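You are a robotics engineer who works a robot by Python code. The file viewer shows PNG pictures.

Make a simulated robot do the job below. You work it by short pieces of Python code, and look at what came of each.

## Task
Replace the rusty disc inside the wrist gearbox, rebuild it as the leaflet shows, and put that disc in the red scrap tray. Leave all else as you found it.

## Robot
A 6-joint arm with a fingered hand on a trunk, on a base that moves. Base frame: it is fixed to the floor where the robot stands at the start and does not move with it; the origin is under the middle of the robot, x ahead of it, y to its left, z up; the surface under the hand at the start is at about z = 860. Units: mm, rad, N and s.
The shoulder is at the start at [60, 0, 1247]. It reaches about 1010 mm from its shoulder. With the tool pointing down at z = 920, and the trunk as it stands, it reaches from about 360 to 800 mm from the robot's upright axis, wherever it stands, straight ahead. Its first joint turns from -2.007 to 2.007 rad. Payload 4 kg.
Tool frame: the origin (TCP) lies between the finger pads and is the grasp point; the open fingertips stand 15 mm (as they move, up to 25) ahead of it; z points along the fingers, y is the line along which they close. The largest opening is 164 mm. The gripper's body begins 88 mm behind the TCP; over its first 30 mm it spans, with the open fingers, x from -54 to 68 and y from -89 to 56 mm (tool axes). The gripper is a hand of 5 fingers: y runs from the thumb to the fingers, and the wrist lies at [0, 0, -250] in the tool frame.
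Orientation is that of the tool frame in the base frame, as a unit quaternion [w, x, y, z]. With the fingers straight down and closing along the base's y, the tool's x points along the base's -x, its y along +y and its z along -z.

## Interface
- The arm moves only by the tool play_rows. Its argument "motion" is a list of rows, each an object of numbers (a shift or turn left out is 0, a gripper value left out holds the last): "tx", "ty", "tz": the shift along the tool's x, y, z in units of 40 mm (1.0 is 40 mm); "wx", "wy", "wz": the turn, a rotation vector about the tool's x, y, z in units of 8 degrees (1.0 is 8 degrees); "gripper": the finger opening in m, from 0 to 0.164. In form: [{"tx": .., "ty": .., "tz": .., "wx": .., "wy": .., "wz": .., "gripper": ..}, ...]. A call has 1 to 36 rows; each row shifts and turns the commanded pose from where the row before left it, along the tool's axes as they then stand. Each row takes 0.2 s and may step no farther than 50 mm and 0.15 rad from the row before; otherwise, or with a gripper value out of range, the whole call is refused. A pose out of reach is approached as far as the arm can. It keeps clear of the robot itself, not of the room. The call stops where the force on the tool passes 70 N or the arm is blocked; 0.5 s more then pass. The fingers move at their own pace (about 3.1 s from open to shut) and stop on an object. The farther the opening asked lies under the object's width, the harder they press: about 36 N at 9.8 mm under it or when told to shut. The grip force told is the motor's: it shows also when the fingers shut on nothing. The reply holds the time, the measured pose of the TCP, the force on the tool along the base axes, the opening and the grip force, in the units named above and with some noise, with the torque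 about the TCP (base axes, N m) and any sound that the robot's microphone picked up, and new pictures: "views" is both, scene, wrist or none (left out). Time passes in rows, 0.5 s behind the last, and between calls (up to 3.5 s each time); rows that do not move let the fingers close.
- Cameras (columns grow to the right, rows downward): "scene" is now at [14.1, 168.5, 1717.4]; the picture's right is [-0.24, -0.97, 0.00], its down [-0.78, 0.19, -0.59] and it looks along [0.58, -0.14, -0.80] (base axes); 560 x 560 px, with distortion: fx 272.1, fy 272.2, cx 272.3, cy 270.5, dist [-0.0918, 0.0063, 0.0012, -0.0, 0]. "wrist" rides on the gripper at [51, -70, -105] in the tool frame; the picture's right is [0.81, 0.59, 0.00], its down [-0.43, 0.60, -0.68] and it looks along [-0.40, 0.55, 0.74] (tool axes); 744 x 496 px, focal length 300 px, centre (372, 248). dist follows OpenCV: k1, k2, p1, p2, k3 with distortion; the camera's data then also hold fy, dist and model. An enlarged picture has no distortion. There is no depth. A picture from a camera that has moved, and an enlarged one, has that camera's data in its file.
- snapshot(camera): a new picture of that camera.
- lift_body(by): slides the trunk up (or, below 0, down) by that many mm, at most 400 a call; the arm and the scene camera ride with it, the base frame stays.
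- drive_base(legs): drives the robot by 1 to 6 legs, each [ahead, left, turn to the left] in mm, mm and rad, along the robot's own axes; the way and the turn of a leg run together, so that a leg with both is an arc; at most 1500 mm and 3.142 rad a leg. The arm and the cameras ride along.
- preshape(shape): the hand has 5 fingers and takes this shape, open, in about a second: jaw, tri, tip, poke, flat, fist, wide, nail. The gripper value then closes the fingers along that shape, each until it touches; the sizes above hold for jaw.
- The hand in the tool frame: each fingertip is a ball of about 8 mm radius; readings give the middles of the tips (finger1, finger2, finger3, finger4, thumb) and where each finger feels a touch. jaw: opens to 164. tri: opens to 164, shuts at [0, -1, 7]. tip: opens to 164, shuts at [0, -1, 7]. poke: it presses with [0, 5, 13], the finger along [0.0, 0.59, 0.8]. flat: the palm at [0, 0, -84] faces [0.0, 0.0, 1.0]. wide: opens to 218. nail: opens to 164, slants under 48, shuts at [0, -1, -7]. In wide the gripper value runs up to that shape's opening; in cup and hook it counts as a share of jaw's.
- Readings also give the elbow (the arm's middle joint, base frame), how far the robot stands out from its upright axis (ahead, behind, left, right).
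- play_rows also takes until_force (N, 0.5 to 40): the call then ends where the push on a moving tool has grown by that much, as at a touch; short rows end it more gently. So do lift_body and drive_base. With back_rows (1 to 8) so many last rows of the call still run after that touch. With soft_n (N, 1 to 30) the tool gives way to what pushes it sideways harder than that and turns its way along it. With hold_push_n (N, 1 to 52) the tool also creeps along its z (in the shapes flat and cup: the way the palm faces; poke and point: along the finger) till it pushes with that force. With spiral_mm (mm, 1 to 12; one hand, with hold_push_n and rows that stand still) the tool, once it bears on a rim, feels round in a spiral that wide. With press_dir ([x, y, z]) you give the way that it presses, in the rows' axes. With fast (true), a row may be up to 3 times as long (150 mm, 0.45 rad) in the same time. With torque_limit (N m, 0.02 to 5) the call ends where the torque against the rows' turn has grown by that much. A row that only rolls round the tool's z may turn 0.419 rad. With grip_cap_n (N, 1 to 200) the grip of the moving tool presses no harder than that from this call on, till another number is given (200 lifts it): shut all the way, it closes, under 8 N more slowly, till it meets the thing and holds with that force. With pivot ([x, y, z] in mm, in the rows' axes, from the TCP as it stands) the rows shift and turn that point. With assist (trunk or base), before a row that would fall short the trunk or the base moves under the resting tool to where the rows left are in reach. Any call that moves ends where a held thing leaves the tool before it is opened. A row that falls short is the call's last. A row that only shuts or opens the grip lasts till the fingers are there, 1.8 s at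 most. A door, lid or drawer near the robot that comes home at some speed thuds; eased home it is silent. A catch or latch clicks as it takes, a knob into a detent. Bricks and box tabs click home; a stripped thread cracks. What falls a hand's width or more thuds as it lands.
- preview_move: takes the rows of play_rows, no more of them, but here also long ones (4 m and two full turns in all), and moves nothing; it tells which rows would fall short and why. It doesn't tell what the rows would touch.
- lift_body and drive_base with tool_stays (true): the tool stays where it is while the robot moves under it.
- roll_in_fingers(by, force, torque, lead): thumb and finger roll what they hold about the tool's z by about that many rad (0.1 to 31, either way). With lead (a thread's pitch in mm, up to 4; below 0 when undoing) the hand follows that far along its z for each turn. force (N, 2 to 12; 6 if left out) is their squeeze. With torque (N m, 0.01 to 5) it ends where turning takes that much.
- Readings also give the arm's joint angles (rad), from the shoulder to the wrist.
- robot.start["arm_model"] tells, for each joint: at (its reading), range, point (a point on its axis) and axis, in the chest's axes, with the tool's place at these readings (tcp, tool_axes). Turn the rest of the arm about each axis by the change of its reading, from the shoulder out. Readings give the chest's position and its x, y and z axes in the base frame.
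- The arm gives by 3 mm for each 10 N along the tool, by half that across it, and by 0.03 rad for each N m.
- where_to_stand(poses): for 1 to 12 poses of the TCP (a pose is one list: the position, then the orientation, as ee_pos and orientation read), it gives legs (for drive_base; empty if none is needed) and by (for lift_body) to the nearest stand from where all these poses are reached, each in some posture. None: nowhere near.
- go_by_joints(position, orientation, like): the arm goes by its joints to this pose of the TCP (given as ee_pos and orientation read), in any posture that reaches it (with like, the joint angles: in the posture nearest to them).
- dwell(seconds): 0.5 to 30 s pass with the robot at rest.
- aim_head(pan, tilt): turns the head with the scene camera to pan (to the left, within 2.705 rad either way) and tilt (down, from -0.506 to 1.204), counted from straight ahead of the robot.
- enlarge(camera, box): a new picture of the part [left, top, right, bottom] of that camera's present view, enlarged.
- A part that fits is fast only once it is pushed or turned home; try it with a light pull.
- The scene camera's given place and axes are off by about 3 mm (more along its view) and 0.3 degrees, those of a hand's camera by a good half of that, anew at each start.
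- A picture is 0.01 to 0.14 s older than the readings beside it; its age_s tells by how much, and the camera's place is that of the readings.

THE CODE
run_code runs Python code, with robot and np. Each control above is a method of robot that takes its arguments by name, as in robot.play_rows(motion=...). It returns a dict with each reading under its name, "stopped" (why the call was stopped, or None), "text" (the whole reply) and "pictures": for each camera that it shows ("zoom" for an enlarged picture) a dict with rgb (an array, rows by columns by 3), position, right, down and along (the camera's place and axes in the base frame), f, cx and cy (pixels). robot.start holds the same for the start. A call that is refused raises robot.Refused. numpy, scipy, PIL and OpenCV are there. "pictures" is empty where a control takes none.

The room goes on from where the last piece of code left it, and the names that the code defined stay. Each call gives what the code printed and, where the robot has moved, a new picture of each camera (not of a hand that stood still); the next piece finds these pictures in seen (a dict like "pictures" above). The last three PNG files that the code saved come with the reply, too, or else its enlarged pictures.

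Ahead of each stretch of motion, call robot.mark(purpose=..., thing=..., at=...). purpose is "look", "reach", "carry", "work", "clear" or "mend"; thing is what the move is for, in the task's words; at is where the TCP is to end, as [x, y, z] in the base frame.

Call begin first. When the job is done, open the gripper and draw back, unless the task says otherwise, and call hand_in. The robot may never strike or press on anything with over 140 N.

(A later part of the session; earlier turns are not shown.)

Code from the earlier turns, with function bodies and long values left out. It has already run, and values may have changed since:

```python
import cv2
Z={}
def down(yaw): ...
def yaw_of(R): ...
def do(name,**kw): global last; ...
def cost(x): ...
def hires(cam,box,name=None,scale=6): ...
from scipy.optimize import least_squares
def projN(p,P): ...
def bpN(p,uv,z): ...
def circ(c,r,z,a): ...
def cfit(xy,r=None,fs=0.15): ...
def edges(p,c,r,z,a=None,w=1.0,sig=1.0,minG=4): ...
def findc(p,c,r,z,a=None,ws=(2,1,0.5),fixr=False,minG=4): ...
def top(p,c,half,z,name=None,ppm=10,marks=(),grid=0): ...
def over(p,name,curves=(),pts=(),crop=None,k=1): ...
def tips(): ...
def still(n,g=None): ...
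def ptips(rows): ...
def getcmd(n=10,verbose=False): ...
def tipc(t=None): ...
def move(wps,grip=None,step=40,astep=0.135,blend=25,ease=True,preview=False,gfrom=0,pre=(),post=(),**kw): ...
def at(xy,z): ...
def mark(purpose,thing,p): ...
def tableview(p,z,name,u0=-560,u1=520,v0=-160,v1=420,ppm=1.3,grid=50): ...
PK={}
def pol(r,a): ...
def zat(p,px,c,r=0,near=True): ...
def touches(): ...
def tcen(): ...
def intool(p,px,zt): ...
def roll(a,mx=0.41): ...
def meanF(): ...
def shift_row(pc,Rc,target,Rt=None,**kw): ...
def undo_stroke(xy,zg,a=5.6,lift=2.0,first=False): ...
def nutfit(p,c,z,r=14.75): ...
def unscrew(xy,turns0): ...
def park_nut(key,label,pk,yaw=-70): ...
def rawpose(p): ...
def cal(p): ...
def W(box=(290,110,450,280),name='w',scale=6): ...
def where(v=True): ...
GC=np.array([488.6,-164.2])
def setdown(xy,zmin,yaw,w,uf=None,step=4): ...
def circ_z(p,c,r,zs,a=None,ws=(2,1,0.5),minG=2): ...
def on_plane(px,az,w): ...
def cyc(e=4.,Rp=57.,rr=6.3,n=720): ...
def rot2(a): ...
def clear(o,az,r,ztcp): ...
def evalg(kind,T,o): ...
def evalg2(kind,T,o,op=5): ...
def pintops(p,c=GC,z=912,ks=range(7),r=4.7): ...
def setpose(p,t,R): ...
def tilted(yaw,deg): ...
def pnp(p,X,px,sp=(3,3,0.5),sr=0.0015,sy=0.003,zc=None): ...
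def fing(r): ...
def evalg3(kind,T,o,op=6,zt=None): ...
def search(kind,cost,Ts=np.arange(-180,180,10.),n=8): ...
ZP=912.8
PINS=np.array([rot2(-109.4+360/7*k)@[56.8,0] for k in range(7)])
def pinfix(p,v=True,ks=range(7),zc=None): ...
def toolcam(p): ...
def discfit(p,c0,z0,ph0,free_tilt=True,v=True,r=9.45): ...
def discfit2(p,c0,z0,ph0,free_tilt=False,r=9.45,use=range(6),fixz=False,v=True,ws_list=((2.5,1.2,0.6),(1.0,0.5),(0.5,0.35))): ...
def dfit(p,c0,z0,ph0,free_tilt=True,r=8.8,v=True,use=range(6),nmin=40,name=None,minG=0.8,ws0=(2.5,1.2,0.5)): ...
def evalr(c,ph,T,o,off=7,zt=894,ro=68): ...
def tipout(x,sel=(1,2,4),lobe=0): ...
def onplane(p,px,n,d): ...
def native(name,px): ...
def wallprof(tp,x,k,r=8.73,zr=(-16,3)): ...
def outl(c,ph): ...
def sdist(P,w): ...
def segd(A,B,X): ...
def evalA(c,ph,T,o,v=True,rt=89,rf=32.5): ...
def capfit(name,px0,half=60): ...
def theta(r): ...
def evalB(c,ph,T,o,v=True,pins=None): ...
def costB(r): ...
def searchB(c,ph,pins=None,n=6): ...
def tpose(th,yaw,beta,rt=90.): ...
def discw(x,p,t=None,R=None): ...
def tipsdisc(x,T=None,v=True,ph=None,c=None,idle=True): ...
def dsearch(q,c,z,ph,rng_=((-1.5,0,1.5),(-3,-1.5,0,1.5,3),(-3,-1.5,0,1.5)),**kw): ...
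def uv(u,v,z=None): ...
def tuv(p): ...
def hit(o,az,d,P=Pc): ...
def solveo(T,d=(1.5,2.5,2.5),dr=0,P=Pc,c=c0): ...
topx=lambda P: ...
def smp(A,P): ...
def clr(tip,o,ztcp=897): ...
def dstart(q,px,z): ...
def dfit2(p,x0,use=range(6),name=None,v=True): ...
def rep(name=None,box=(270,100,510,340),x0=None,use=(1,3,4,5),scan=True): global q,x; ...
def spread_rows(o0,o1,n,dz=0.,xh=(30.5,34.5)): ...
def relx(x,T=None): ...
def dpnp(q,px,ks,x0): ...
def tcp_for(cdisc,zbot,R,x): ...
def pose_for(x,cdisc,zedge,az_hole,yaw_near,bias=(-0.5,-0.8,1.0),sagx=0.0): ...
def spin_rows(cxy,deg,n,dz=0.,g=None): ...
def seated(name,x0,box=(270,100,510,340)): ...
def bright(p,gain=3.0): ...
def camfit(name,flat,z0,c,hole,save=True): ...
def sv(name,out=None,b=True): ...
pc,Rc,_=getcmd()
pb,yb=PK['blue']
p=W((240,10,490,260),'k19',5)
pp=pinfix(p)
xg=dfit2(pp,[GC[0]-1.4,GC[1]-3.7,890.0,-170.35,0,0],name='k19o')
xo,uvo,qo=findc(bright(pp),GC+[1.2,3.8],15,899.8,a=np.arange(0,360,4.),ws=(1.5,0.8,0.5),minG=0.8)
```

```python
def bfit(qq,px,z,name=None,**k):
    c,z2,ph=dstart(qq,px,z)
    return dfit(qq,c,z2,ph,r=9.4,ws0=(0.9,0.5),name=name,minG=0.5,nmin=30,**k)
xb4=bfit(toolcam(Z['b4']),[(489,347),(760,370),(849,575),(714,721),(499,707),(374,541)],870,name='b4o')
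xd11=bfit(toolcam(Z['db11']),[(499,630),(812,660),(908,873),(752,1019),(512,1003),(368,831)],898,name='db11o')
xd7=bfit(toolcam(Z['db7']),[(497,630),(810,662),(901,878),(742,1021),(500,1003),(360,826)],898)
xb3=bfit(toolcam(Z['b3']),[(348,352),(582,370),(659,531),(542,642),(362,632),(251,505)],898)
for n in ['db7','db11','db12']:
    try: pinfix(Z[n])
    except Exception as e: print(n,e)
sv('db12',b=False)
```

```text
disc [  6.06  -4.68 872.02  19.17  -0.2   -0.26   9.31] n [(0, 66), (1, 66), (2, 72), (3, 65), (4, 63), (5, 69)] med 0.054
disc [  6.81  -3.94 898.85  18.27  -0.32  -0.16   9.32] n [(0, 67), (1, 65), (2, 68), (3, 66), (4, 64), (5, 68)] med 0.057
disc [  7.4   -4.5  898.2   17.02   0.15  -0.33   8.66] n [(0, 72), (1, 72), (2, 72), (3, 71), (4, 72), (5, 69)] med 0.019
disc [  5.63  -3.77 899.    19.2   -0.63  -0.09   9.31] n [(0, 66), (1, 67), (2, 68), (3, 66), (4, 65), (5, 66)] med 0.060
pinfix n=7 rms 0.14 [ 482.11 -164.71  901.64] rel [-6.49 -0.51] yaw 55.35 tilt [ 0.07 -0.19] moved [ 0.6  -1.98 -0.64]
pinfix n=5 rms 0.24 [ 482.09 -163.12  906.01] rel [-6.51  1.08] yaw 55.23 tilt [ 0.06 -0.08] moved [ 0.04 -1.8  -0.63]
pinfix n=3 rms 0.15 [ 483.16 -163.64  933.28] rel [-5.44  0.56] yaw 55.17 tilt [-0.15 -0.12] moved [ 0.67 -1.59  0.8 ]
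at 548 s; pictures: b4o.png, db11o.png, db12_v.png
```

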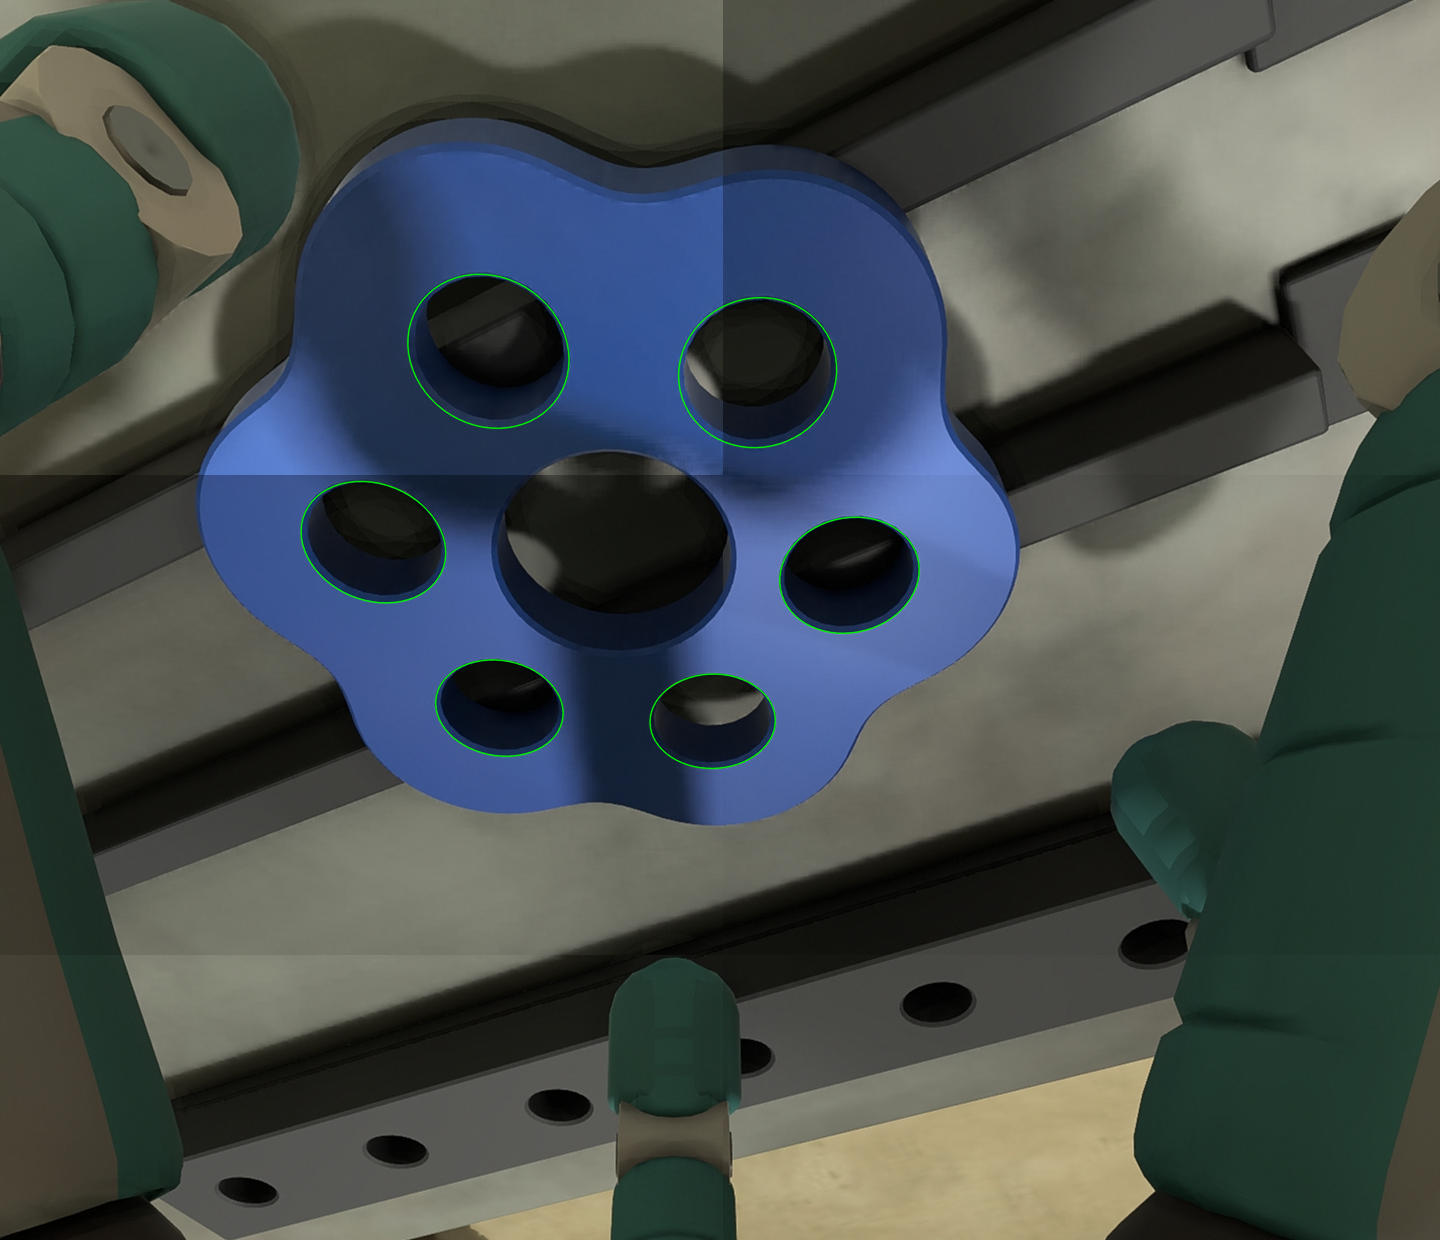

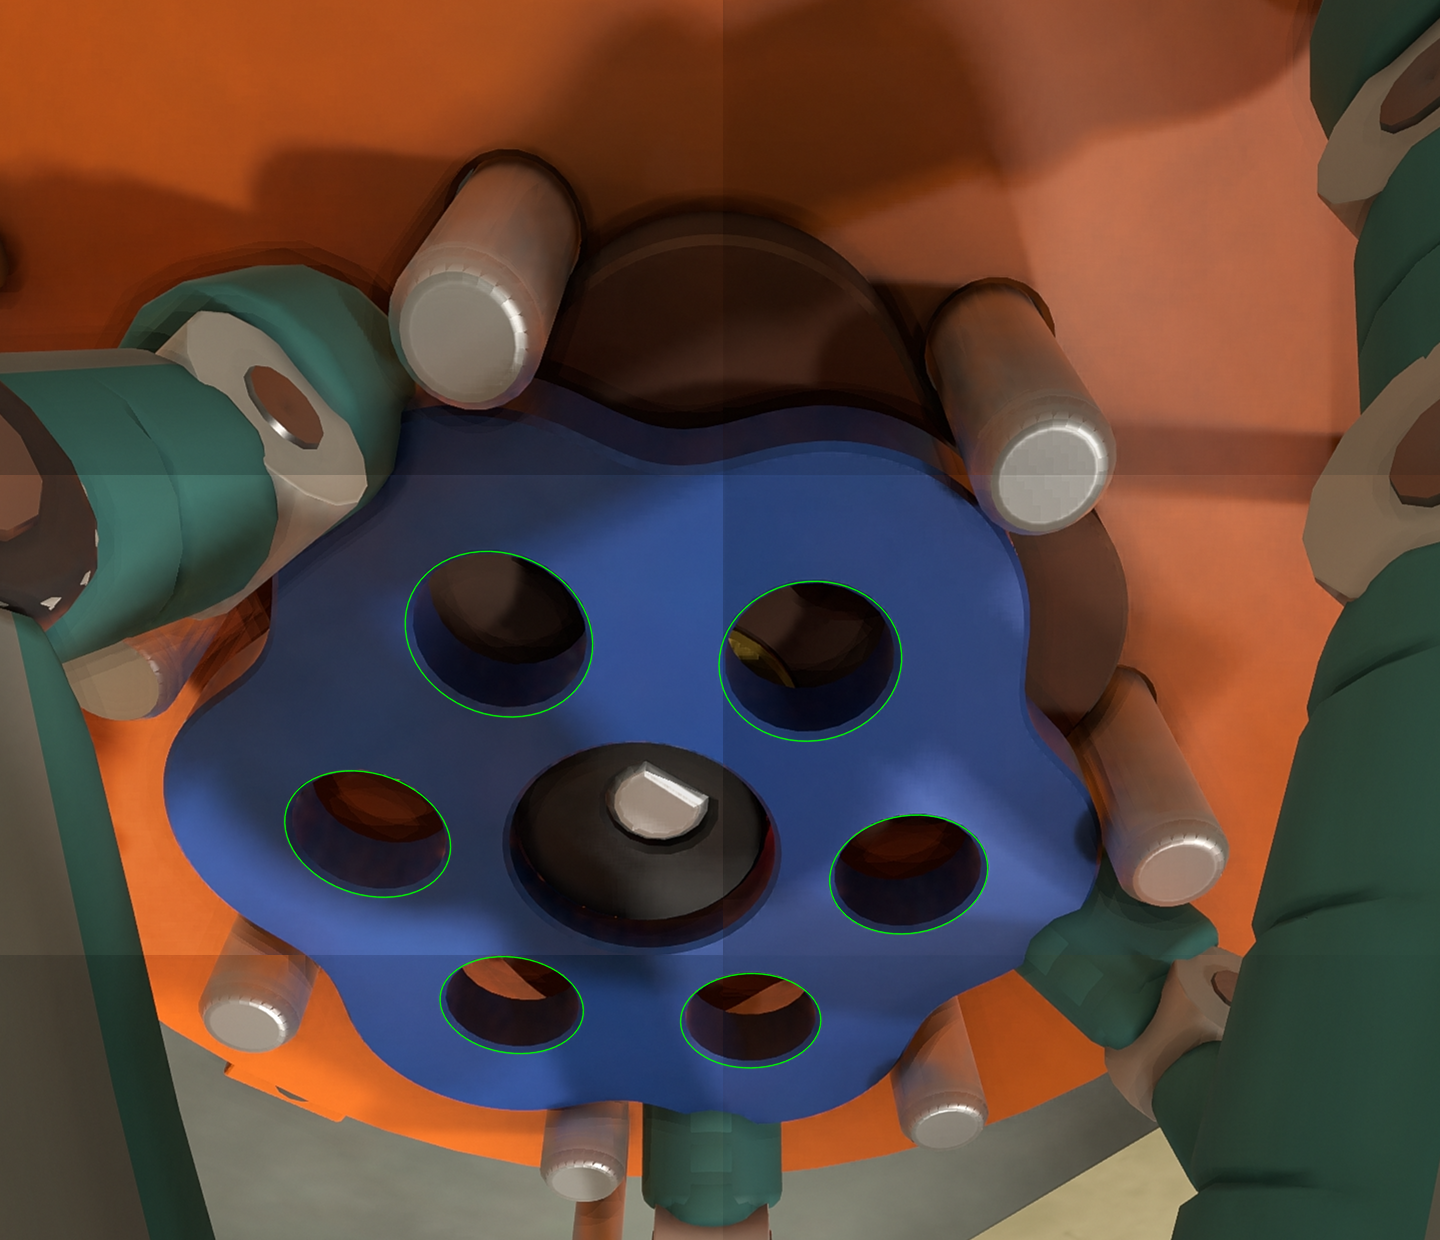

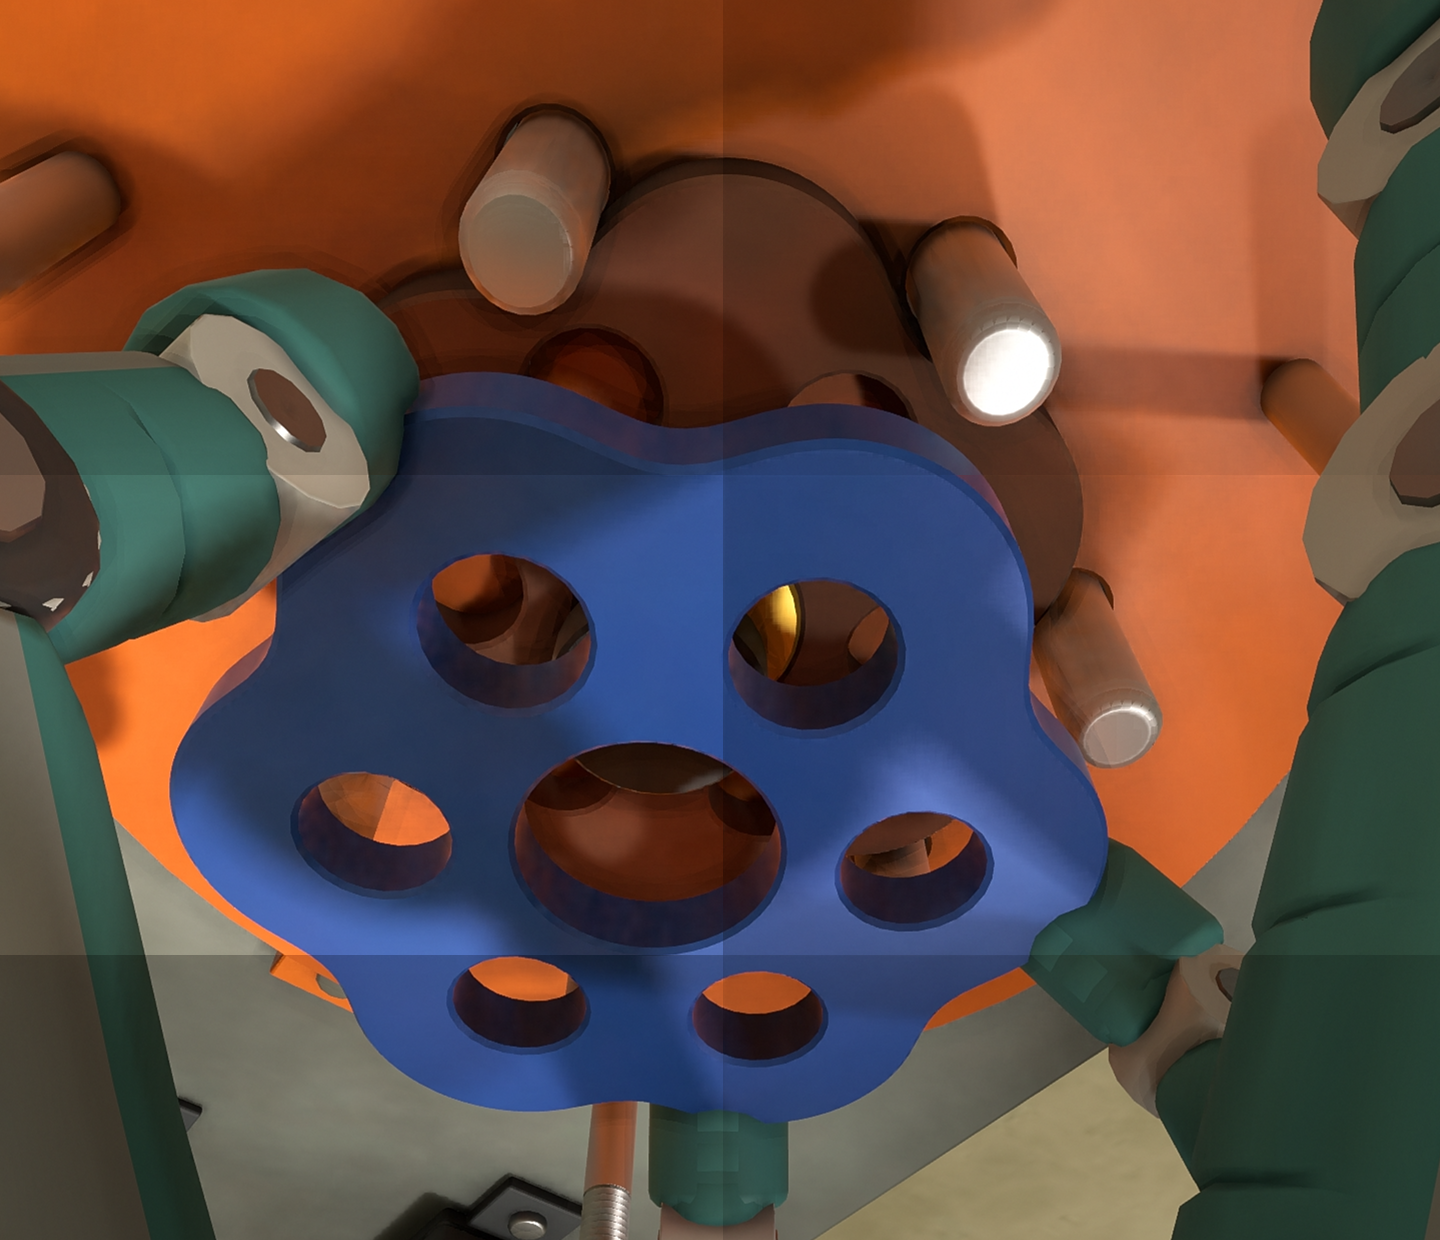

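```python
print(tips())
def clear_blue(xh,T,azh=70.0,cd=(1.3,3.8)):
    yaw=azh-xh[3];t=np.array(cd)-rot2(yaw)@xh[:2]
    out=[]
    for i in (1,2,4):
        w=t+rot2(yaw)@np.array([-T[i][0],T[i][1]])
        d=np.linalg.norm(np.array(PINS)-w,axis=1)
        s=np.linalg.norm(np.array([rot2(z)@[85,0] for z in (-19.4,100.6,-139.4)])-w,axis=1)
        out.append((['f1','f2','f3','f4','th'][i],round(np.degrees(np.arctan2(w[1],w[0])),1),round(np.hypot(*w),1),np.sort(d)[:2].round(1),round(s.min(),1)))
    for i in (0,3):
        w=t+rot2(yaw)@np.array([-T[i][0],T[i][1]])
        s=np.linalg.norm(np.array([rot2(z)@[85,0] for z in (-19.4,100.6,-139.4)])-w,axis=1)
        out.append((['f1','f2','f3','f4','th'][i],round(np.degrees(np.arctan2(w[1],w[0])),1),round(np.hypot(*w),1),round(s.min(),1)))
    print('yaw',round(yaw,1),'t',t.round(1));[print('  ',o) for o in out]
Tg=np.array([[100,-32,-2],[37.5,49,7],[-32,43,7],[-100,-32,-2],[0,-62,7.]])
print('pins az',[round(np.degrees(np.arctan2(p_[1],p_[0])),1) for p_ in PINS])
clear_blue(xd11,Tg,73.5);clear_blue(xd11,Tg,70);clear_blue(xb3,Tg,70)
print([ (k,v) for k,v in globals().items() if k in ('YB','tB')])
```

```text
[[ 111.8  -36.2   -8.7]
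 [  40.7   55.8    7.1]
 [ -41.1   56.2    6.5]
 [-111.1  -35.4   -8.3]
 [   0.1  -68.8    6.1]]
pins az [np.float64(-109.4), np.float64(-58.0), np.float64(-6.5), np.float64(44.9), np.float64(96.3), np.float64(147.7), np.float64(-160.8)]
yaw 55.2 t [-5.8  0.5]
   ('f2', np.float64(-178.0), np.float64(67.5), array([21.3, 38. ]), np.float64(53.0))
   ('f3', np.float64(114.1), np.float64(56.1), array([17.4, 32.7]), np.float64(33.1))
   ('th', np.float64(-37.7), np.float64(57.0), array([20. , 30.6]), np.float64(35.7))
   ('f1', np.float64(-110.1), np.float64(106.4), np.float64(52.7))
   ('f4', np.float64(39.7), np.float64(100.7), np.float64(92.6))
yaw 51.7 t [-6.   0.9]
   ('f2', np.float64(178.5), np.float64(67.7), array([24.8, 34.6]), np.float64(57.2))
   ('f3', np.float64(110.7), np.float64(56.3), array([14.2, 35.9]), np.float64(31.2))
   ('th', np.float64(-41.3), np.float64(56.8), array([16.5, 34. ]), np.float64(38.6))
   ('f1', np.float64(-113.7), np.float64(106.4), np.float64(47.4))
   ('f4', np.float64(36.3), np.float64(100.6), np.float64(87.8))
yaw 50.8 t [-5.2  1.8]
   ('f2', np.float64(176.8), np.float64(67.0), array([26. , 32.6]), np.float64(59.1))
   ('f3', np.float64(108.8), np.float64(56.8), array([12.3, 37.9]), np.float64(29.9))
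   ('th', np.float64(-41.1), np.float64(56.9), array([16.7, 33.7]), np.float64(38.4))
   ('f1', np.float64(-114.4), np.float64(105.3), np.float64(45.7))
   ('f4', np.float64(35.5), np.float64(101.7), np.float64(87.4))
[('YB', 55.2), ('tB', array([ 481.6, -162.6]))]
at 548 s; pictures: none, as the robot has not moved
```

```python
from scipy.spatial import cKDTree
def cyc(N=7,R=56.8,rp=6.35,e=4.0,n=1440):
    t=np.linspace(0,2*np.pi,n,endpoint=False)
    psi=np.arctan2(np.sin((1-N)*t),R/(e*N)-np.cos((1-N)*t))
    X=R*np.cos(t)-rp*np.cos(t+psi)-e*np.cos(N*t);Y=-R*np.sin(t)+rp*np.sin(t+psi)+e*np.sin(N*t)
    return np.c_[X,Y]     # valley at az 0
CY=cyc();print(np.hypot(*CY.T).min(),np.hypot(*CY.T).max())
def outline(c,lobe_az): return np.array(c)+CY@rot2(lobe_az-30).T
qq=toolcam(Z['db11']);o=outline(xd11[:2],xd11[3])
over(qq,'t1',curves=[np.c_[o,0*o[:,0]+xd11[2]-0.6]])
F2=lambda s:np.array([-53,73])*s+np.array([-5,6])*(1-s);F3=lambda s:F2(s)*[-1,1];TH=lambda s:np.array([0,-90*s-8*(1-s)])
def contacts(c,h,rf=7.3):
    tr=cKDTree(outline(c,h));res=[]
    for Fp in (F2,F3,TH):
        for s in np.arange(1,0,-0.002):
            d,i=tr.query(Fp(s))
            if d<rf: res.append((Fp(s),(tr.data[i]-Fp(s))/d,s*164));break
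    return res
for r_ in contacts(xd11[:2]+[-0.5,-0.8],xd11[3]): print(r_)
trg=cKDTree(outline([-1.3,-3.7],-170.1+30))
from matplotlib.path import Path as MP
gp=MP(trg.data)
def evalgrip(c,h,yaw,cd=(1.3,3.8)):
    cs=contacts(c,h);t=np.array(cd)-rot2(yaw)@np.array(c);o=[]
    for w,n,s in cs:
        w=t+rot2(yaw)@w
        o.append((np.linalg.norm(np.array(PINS)-w,axis=1).min()-6-8.5,trg.query(w)[0]*(-1 if gp.contains_point(w) else 1)))
    return np.array(o),t
print(evalgrip(xd11[:2]+[-0.5,-0.8],xd11[3],55.2))
for h in (13,15,17,19.2): print(h,evalgrip([6.3,-4.7],h,70-h)[0].T.round(1).tolist())
```

```text
46.44999999999999 54.45
(array([-31.4 ,  42.85]), array([ 0.45, -0.9 ]), np.float64(90.19999999999993))
(array([34.28, 46.87]), array([-0.73, -0.69]), np.float64(100.03999999999995))
(array([  0.  , -65.73]), array([0.01, 1.  ]), np.float64(115.45599999999996))
Traceback (most recent call last):
  File "code214", line 21, in <module>
    from matplotlib.path import Path as MP
ModuleNotFoundError: No module named 'matplotlib'
at 548 s; pictures: t1.png
```

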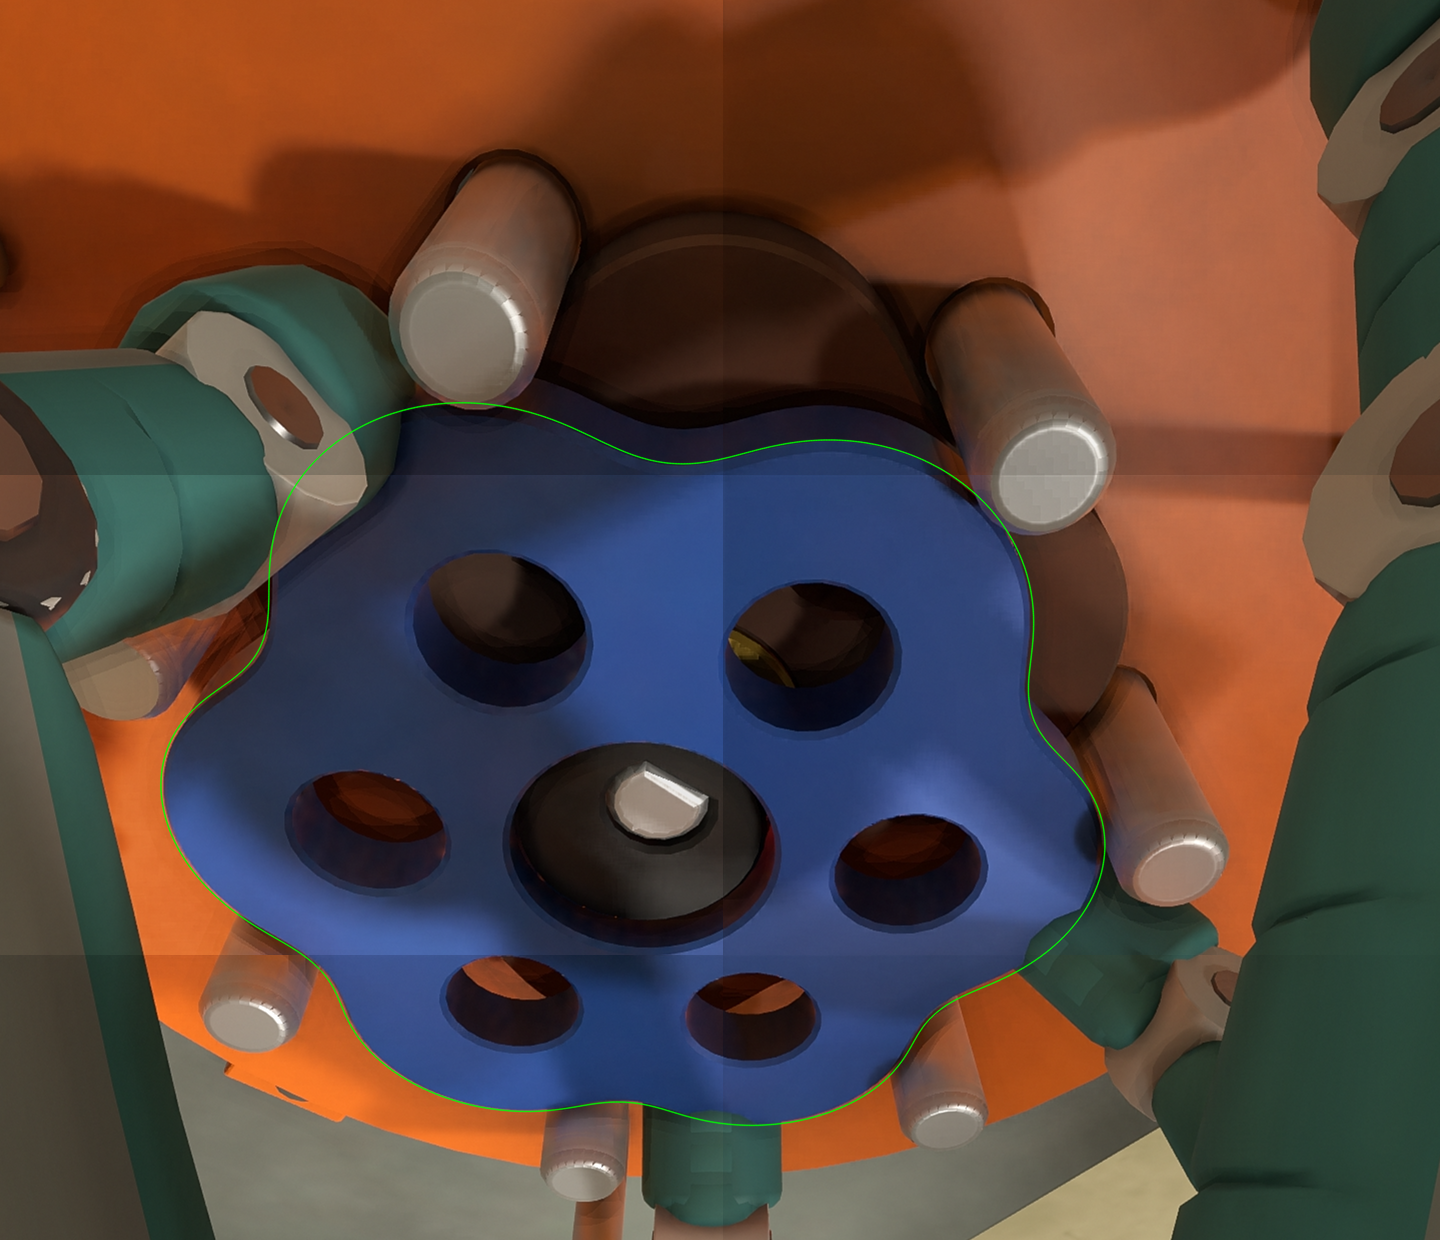

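```python
gpoly=outline([-1.3,-3.7],-170.1+30).astype(np.float32)
def evalgrip(c,h,yaw,cd=(1.3,3.8)):
    cs=contacts(c,h);t=np.array(cd)-rot2(yaw)@np.array(c);o=[]
    for w,n,s in cs:
        w=t+rot2(yaw)@w
        o.append((np.linalg.norm(np.array(PINS)-w,axis=1).min()-6-8.5,-cv2.pointPolygonTest(gpoly,(float(w[0]),float(w[1])),True),np.degrees(np.arctan2(w[1],w[0])),s))
    return np.array(o),t
print(evalgrip(xd11[:2]+[-0.5,-0.8],xd11[3],55.2))
for c in ([6.3,-4.7],[5.1,-4.5],[4,-4.5],[7.5,-4.7]):
  for h in (13,15,17,19.2): print(c,h,evalgrip(c,h,70-h)[0].T.round(1).tolist())
```

```text
(array([[   4.98,    6.54, -180.  ,   90.2 ],
       [   4.37,   11.38,  114.07,  100.04],
       [   6.83,    6.32,  -37.14,  115.46]]), array([-6.19,  1.32]))
[6.3, -4.7] 13 [[3.3, 6.6, 8.4], [7.7, 13.2, 5.1], [-178.1, 115.6, -35.3], [91.8, 103.3, 113.5]]
[6.3, -4.7] 15 [[5.3, 4.5, 6.5], [6.9, 12.3, 5.9], [179.8, 113.8, -37.4], [91.2, 102.0, 114.5]]
[6.3, -4.7] 17 [[7.3, 2.5, 4.5], [6.2, 11.6, 6.6], [177.8, 111.9, -39.4], [90.5, 101.0, 115.1]]
[6.3, -4.7] 19.2 [[9.4, 0.2, 2.3], [5.6, 10.7, 7.2], [175.5, 109.9, -41.6], [89.9, 99.4, 115.5]]
[5.1, -4.5] 13 [[4.1, 5.5, 9.5], [7.5, 12.8, 4.8], [-179.0, 114.7, -34.2], [93.5, 102.0, 112.8]]
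[5.1, -4.5] 15 [[6.1, 3.4, 7.6], [6.7, 11.9, 5.5], [179.0, 112.8, -36.2], [92.8, 100.7, 113.8]]
[5.1, -4.5] 17 [[8.1, 1.4, 5.6], [6.0, 11.1, 6.1], [176.9, 110.9, -38.2], [92.2, 99.4, 114.5]]
[5.1, -4.5] 19.2 [[10.2, -0.9, 3.4], [5.3, 10.2, 6.9], [174.7, 108.9, -40.5], [91.2, 97.7, 115.1]]
[4, -4.5] 13 [[5.0, 4.6, 10.5], [7.1, 12.4, 4.5], [-179.8, 113.9, -33.1], [94.5, 100.4, 112.5]]
[4, -4.5] 15 [[6.9, 2.5, 8.6], [6.4, 11.6, 5.1], [178.1, 112.0, -35.1], [93.8, 99.1, 113.5]]
[4, -4.5] 17 [[8.9, 0.5, 6.6], [5.7, 10.8, 5.7], [176.1, 110.1, -37.2], [93.2, 97.7, 114.1]]
[4, -4.5] 19.2 [[11.0, -1.8, 4.5], [5.0, 9.9, 6.6], [173.8, 108.1, -39.4], [92.2, 96.1, 115.1]]
[7.5, -4.7] 13 [[2.4, 7.5, 7.3], [8.0, 13.4, 5.6], [-177.2, 116.5, -36.5], [90.5, 104.6, 113.8]]
[7.5, -4.7] 15 [[4.4, 5.4, 5.3], [7.2, 12.6, 6.2], [-179.2, 114.7, -38.5], [89.9, 103.6, 114.5]]
[7.5, -4.7] 17 [[6.4, 3.4, 3.4], [6.7, 11.9, 7.0], [178.7, 112.8, -40.5], [89.5, 102.7, 115.1]]
[7.5, -4.7] 19.2 [[8.5, 1.2, 1.2], [5.8, 11.1, 7.7], [176.5, 110.8, -42.8], [88.6, 101.4, 115.5]]
at 548 s; pictures: none, as the robot has not moved
```

```python
t,R=Z['b4']['true'];pc,Rc,_=getcmd(verbose=True);print(t,yaw_of(R))
cw,nw=discw(xb4,Z['b4']);print('disc',cw,tuv(cw[:2]),'lobe az',xb4[3]+yaw_of(R))
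lob=xb4[3]+yaw_of(R)
for h,cfit_ in ((19.2,(5.6,-3.8)),(14,(7.9,-3.9))):
    yw=lob-h;tt=cw[:2]-rot2(yw)@np.array(cfit_)
    print('yaw',yw,'t',tt)
    for Fp,(w,n,s) in zip((F2,F3,TH),contacts(np.array(cfit_)+[-0.5,-0.8],h)):
        print('  v open %.1f  v shut %.1f'%(tuv(tt+rot2(yw)@Fp(124/164))[1],tuv(tt+rot2(yw)@w)[1]),'s',round(s,1),n.round(2))
    for w in ((-111,-36),(111,-36),(-95,-31),(95,-31)): print('  idle',np.round(tuv(tt+rot2(yw)@np.array(w)),0),(tt+rot2(yw)@np.array(w)).round(0))
```

```text
cmd [617.98  96.02 911.57] yaw 80.78 z [   0.01   -0.07 -100.  ] rms 0.27 10
[616.08  96.88 911.58] 80.7773800646709
disc [621.66 102.01 883.58] [294.83  37.23] lobe az 99.9463959156823
yaw 80.7463959156823 t [617.   97.1]
  v open -14.4  v shut -2.7 s 90.9 [ 0.42 -0.91]
  v open -28.4  v shut -16.5 s 97.7 [-0.78 -0.63]
  v open 103.4  v shut 99.2 s 115.5 [-0.04  1.  ]
  idle [185.  89.] [635. -18.]
  idle [404.  51.] [670. 201.]
  idle [200.  81.] [632.  -2.]
  idle [388.  49.] [663. 186.]
yaw 85.9463959156823 t [617.21  94.41]
  v open -8.6  v shut 2.2 s 90.2 [ 0.57 -0.82]
  v open -29.9  v shut -20.6 s 104.3 [-0.67 -0.75]
  v open 103.1  v shut 98.4 s 114.1 [-0.05  1.  ]
  idle [188.  99.] [645. -19.]
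  idle [403.  42.] [661. 203.]
  idle [202.  90.] [641.  -3.]
  idle [386.  41.] [655. 187.]
at 548 s; pictures: scene, wrist
```

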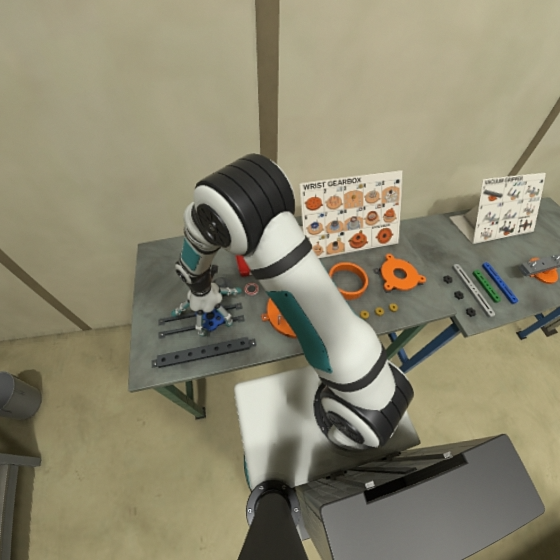

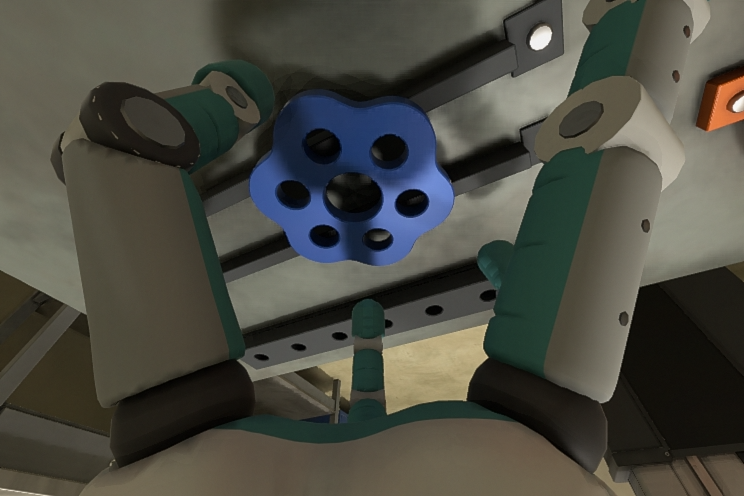

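```python
SS=np.array([rot2(z)@[85,0] for z in (-19.4,100.6,-139.4)])
def studcl(t,yaw,c,h):
    o=[]
    cs=contacts(c,h)
    # finger links: from the tip outward/upward; idle fingers
    for w,n,s in cs:
        u=w/np.linalg.norm(w)
        P=np.array([t+rot2(yaw)@(w+u*k) for k in np.arange(0,31,3)])
        o.append(np.linalg.norm(P[:,None]-SS[None],axis=2).min())
    for sx in (-1,1):
        P=np.array([t+rot2(yaw)@np.array([sx*r_,-r_*0.325]) for r_ in (92,100,112,120)])
        o.append(np.linalg.norm(P[:,None]-SS[None],axis=2).min())
    return np.round(o,0)
for c,h in (([5.1,-4.5],19.2),([3.5,-4.5],21),([6.3,-4.7],17.5)):
  for k in range(6):
    yw=70-h-60*k;o,t_=evalgrip(c,h,yw)
    print(c,h,'yaw',round(yw,1),'pin',o[:,0].round(1),'grey',o[:,1].round(1),'studs',studcl(t_,yw,c,h))
```

```text
[5.1, -4.5] 19.2 yaw 50.8 pin [10.2 -0.9  3.4] grey [ 5.3 10.2  6.9] studs [61. 10. 30. 40. 83.]
[5.1, -4.5] 19.2 yaw -9.2 pin [ 6.6 -5.1 -8.7] grey [13.2 12.8  4.8] studs [23. 63. 50. 60.  7.]
[5.1, -4.5] 19.2 yaw -69.2 pin [  2.3 -11.9  -7.7] grey [17.2  9.1 10.6] studs [56. 17. 37. 41. 79.]
[5.1, -4.5] 19.2 yaw -129.2 pin [-4.5 -6.5  2.4] grey [14.6  1.2 18.2] studs [29. 62. 46. 60. 12.]
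[5.1, -4.5] 19.2 yaw -189.2 pin [-13.4   5.6   8.9] grey [ 7.  -3.  19.9] studs [54. 11. 35. 47. 77.]
[5.1, -4.5] 19.2 yaw -249.2 pin [-1.6  5.  12.9] grey [ 1.4  2.7 14.8] studs [25. 68. 53. 54. 14.]
[3.5, -4.5] 21 yaw 49 pin [ 9.4 -4.1  3.1] grey [4.2 9.  7. ] studs [64.  7. 31. 37. 82.]
[3.5, -4.5] 21 yaw -11 pin [ 3.5 -8.3 -9. ] grey [12.  10.9  4.9] studs [19. 66. 50. 62. 10.]
[3.5, -4.5] 21 yaw -71 pin [ -0.8 -13.2  -7.4] grey [15.5  6.6 10.6] studs [59. 13. 38. 38. 78.]
[3.5, -4.5] 21 yaw -131 pin [-7.6 -3.4  2.7] grey [12.4 -1.3 18.1] studs [26. 65. 46. 61. 15.]
[3.5, -4.5] 21 yaw -191 pin [-10.7   8.6   9.2] grey [ 4.7 -4.6 20.1] studs [58.  7. 35. 43. 75.]
[3.5, -4.5] 21 yaw -251 pin [ 1.5  1.8 12.7] grey [-0.4  1.8 14.9] studs [21. 71. 52. 55. 17.]
[6.3, -4.7] 17.5 yaw 52.5 pin [7.8 2.  4. ] grey [ 6.2 11.4  6.7] studs [58. 14. 29. 43. 85.]
[6.3, -4.7] 17.5 yaw -7.5 pin [ 9.2 -2.3 -8.2] grey [14.1 14.6  4.4] studs [26. 61. 51. 59.  5.]
[6.3, -4.7] 17.5 yaw -67.5 pin [ 4.8 -9.1 -8.3] grey [18.5 11.3 10.5] studs [54. 20. 36. 44. 81.]
[6.3, -4.7] 17.5 yaw -127.5 pin [-1.9 -9.3  1.8] grey [16.4  3.5 18. ] studs [33. 59. 47. 58.  9.]
[6.3, -4.7] 17.5 yaw -187.5 pin [-12.1   2.9   8.3] grey [ 8.9 -1.3 19.6] studs [51. 15. 34. 49. 78.]
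[6.3, -4.7] 17.5 yaw -247.5 pin [-4.2  7.9 12.7] grey [ 3.   3.7 14.6] studs [28. 66. 53. 52. 12.]
at 548 s; pictures: none, as the robot has not moved
```

```python
def quality(cs):
    # friction needed for equilibrium with unit-ish normal forces (planar)
    P=np.array([w+n*7.3 for w,n,s in cs]);N=np.array([n for w,n,s in cs]);Tn=N@np.array([[0,1],[-1,0.]])
    A=np.zeros((3,6))
    for i in range(3):
        for j,d in ((i,N[i]),(3+i,Tn[i])): A[:,j]=[d[0],d[1],(P[i,0]*d[1]-P[i,1]*d[0])/50]
    def f(y): 
        fn=np.array([y[0],y[1],1.0]);ft=np.linalg.solve(A[:,3:],-A[:,:3]@fn);return ft/fn
    s=least_squares(f,[0.6,0.6]);return np.abs(s.fun).max(),s.x
res=[]
for cy in (-4.7,-7,-9,-11):
  for cx in (4.5,6,7.5):
    for h in (14,15.5,17):
        c=np.array([cx,cy]);yw=lob-h;tt=cw[:2]-rot2(yw)@(c+[0.5,0.8]);cs=contacts(c,h)
        v2=tuv(tt+rot2(yw)@cs[0][0])[1]
        o,_=evalgrip(c,h,70.3-h);mu,fn=quality(cs)
        print(c,h,'v2 %.1f'%v2,'pins',o[:,0].round(1),'s',o[:,3].round(0),'mu %.2f'%mu,fn.round(2))
print('old',quality(contacts([6.9,-5.3],17.0)),quality(contacts([5.1,-4.5],19.2)))
```

```text
[ 4.5 -4.7] 14 v2 0.4 pins [5.4 4.3 9.4] s [ 93. 100. 113.] mu 0.01 [0.85 0.37]
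[ 4.5 -4.7] 15.5 v2 -0.6 pins [6.9 2.9 7.9] s [ 93.  99. 114.] mu 0.05 [0.86 0.34]
[ 4.5 -4.7] 17 v2 -1.6 pins [8.3 1.3 6.5] s [ 92.  98. 115.] mu 0.07 [0.87 0.33]
[ 6.  -4.7] 14 v2 1.3 pins [4.2 5.6 8. ] s [ 92. 102. 114.] mu 0.00 [0.77 0.47]
[ 6.  -4.7] 15.5 v2 0.2 pins [5.7 4.  6.5] s [ 92. 101. 114.] mu 0.04 [0.81 0.42]
[ 6.  -4.7] 17 v2 -0.9 pins [7.2 2.5 5.1] s [ 91. 101. 115.] mu 0.09 [0.83 0.39]
[ 7.5 -4.7] 14 v2 2.2 pins [3.1 6.8 6.6] s [ 90. 104. 114.] mu 0.03 [0.72 0.53]
[ 7.5 -4.7] 15.5 v2 1.0 pins [4.6 5.3 5.2] s [ 90. 104. 115.] mu 0.04 [0.73 0.52]
[ 7.5 -4.7] 17 v2 -0.1 pins [6.1 3.7 3.7] s [ 90. 103. 115.] mu 0.10 [0.77 0.49]
[ 4.5 -7. ] 14 v2 -0.4 pins [6.6 5.7 9.4] s [ 89.  97. 118.] mu 0.02 [0.84 0.34]
[ 4.5 -7. ] 15.5 v2 -1.5 pins [8.1 4.2 7.9] s [ 89.  96. 119.] mu 0.05 [0.85 0.31]
[ 4.5 -7. ] 17 v2 -2.4 pins [9.5 2.6 6.5] s [ 88.  95. 119.] mu 0.07 [0.86 0.3 ]
[ 6 -7] 14 v2 0.4 pins [5.5 6.8 8. ] s [ 88.  99. 118.] mu 0.01 [0.77 0.42]
[ 6 -7] 15.5 v2 -0.7 pins [7.  5.4 6.5] s [ 87.  98. 119.] mu 0.03 [0.8 0.4]
[ 6 -7] 17 v2 -1.8 pins [8.5 3.9 5.1] s [ 87.  97. 120.] mu 0.09 [0.81 0.38]
[ 7.5 -7. ] 14 v2 1.3 pins [4.3 8.  6.6] s [ 86. 101. 119.] mu 0.02 [0.7  0.51]
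[ 7.5 -7. ] 15.5 v2 0.1 pins [5.8 6.5 5.2] s [ 86. 100. 119.] mu 0.05 [0.73 0.47]
[ 7.5 -7. ] 17 v2 -0.9 pins [7.3 5.1 3.7] s [ 85.  99. 120.] mu 0.10 [0.75 0.47]
[ 4.5 -9. ] 14 v2 -1.2 pins [7.7 6.8 9.3] s [ 86.  94. 122.] mu 0.01 [0.84 0.3 ]
[ 4.5 -9. ] 15.5 v2 -2.2 pins [9.2 5.3 7.9] s [ 85.  93. 123.] mu 0.06 [0.87 0.26]
[ 4.5 -9. ] 17 v2 -3.2 pins [10.6  3.8  6.5] s [ 84.  92. 123.] mu 0.08 [0.88 0.24]
[ 6 -9] 14 v2 -0.4 pins [6.6 8.  8. ] s [ 84.  96. 123.] mu 0.02 [0.78 0.37]
[ 6 -9] 15.5 v2 -1.4 pins [8.  6.5 6.5] s [ 84.  95. 123.] mu 0.03 [0.79 0.36]
[ 6 -9] 17 v2 -2.4 pins [9.5 5.  5.1] s [ 83.  94. 124.] mu 0.10 [0.83 0.32]
[ 7.5 -9. ] 14 v2 0.4 pins [5.5 9.2 6.6] s [ 83.  98. 123.] mu 0.02 [0.69 0.49]
[ 7.5 -9. ] 15.5 v2 -0.7 pins [6.9 7.7 5.2] s [ 82.  97. 123.] mu 0.04 [0.72 0.47]
[ 7.5 -9. ] 17 v2 -1.8 pins [8.4 6.2 3.7] s [ 82.  96. 124.] mu 0.09 [0.73 0.45]
[  4.5 -11. ] 14 v2 -2.0 pins [8.8 7.9 9.4] s [ 82.  91. 126.] mu 0.00 [0.84 0.26]
[  4.5 -11. ] 15.5 v2 -2.9 pins [10.2  6.5  7.9] s [ 81.  90. 127.] mu 0.05 [0.85 0.26]
[  4.5 -11. ] 17 v2 -3.8 pins [10.9  4.9  6.5] s [ 80.  89. 127.] mu 0.07 [0.87 0.23]
[  6 -11] 14 v2 -1.2 pins [7.7 9.1 8. ] s [ 81.  92. 127.] mu 0.01 [0.76 0.38]
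[  6 -11] 15.5 v2 -2.2 pins [9.1 7.6 6.6] s [ 80.  92. 127.] mu 0.04 [0.79 0.33]
[  6 -11] 17 v2 -3.1 pins [10.6  6.1  5.1] s [ 79.  91. 128.] mu 0.09 [0.81 0.33]
[  7.5 -11. ] 14 v2 -0.4 pins [ 6.5 10.3  6.6] s [ 79.  94. 127.] mu 0.02 [0.68 0.47]
[  7.5 -11. ] 15.5 v2 -1.4 pins [8.  8.8 5.2] s [ 79.  94. 127.] mu 0.04 [0.71 0.44]
[  7.5 -11. ] 17 v2 -2.4 pins [9.4 7.3 3.7] s [ 78.  93. 128.] mu 0.09 [0.72 0.42]
old (np.float64(0.10754364266372374), array([0.77, 0.45])) (np.float64(0.13331039053715085), array([0.87, 0.34]))
at 548 s; pictures: none, as the robot has not moved
```

```python
yw=lob-15.3;tt=cw[:2]-rot2(yw)@np.array([6.8,-7.2])
tg=tt+0.6*(pc[:2]-t[:2])
print(yw,tt,tg)
mark('reach','blue disc',at(tg,883.2))
move([(at(tg,896),down(yw)),(at(tg,883.2),down(yw))],grip=131,step=7,astep=0.05,blend=4,until_force=4)
print(touches())
qq=toolcam(W((200,60,560,370),'b5',4))
xb=dfit(qq,[6.8,-7.2],899.5,15.3,r=9.3,ws0=(2.0,1.0,0.5),name='b5o',minG=0.5,nmin=30)
```

```text
84.6463959156823 [613.85  95.92] [615.   95.4]
{'stopped': None, 'time_s': 549.8, 'ee_pos': [613.9, 96.3, 882.0], 'force': [0.5, 0.2, -0.3], 'moment': [-0.02, 0.04, 0.01], 'grip_width': 130.1, 'finger_force': 0.1, 'joint angles': [-0.583, 0.75, 0.0, 1.925, 0.01, 0.464, -2.806]} yaw 84.7 zaxis [  -0.4    0.4 -100. ]
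   > joints allow a turn about the tool's z of: [5.76, -0.175]
   > stops so far: 2, the hardest at 105 N
[None, None, None, None, None]
disc [  6.07  -6.9  899.97  15.21  -0.59   0.13   9.31] n [(0, 67), (1, 67), (2, 68), (3, 66), (4, 65), (5, 66)] med 0.063
at 550 s; pictures: scene, wrist, b5.png, b5o.png
```

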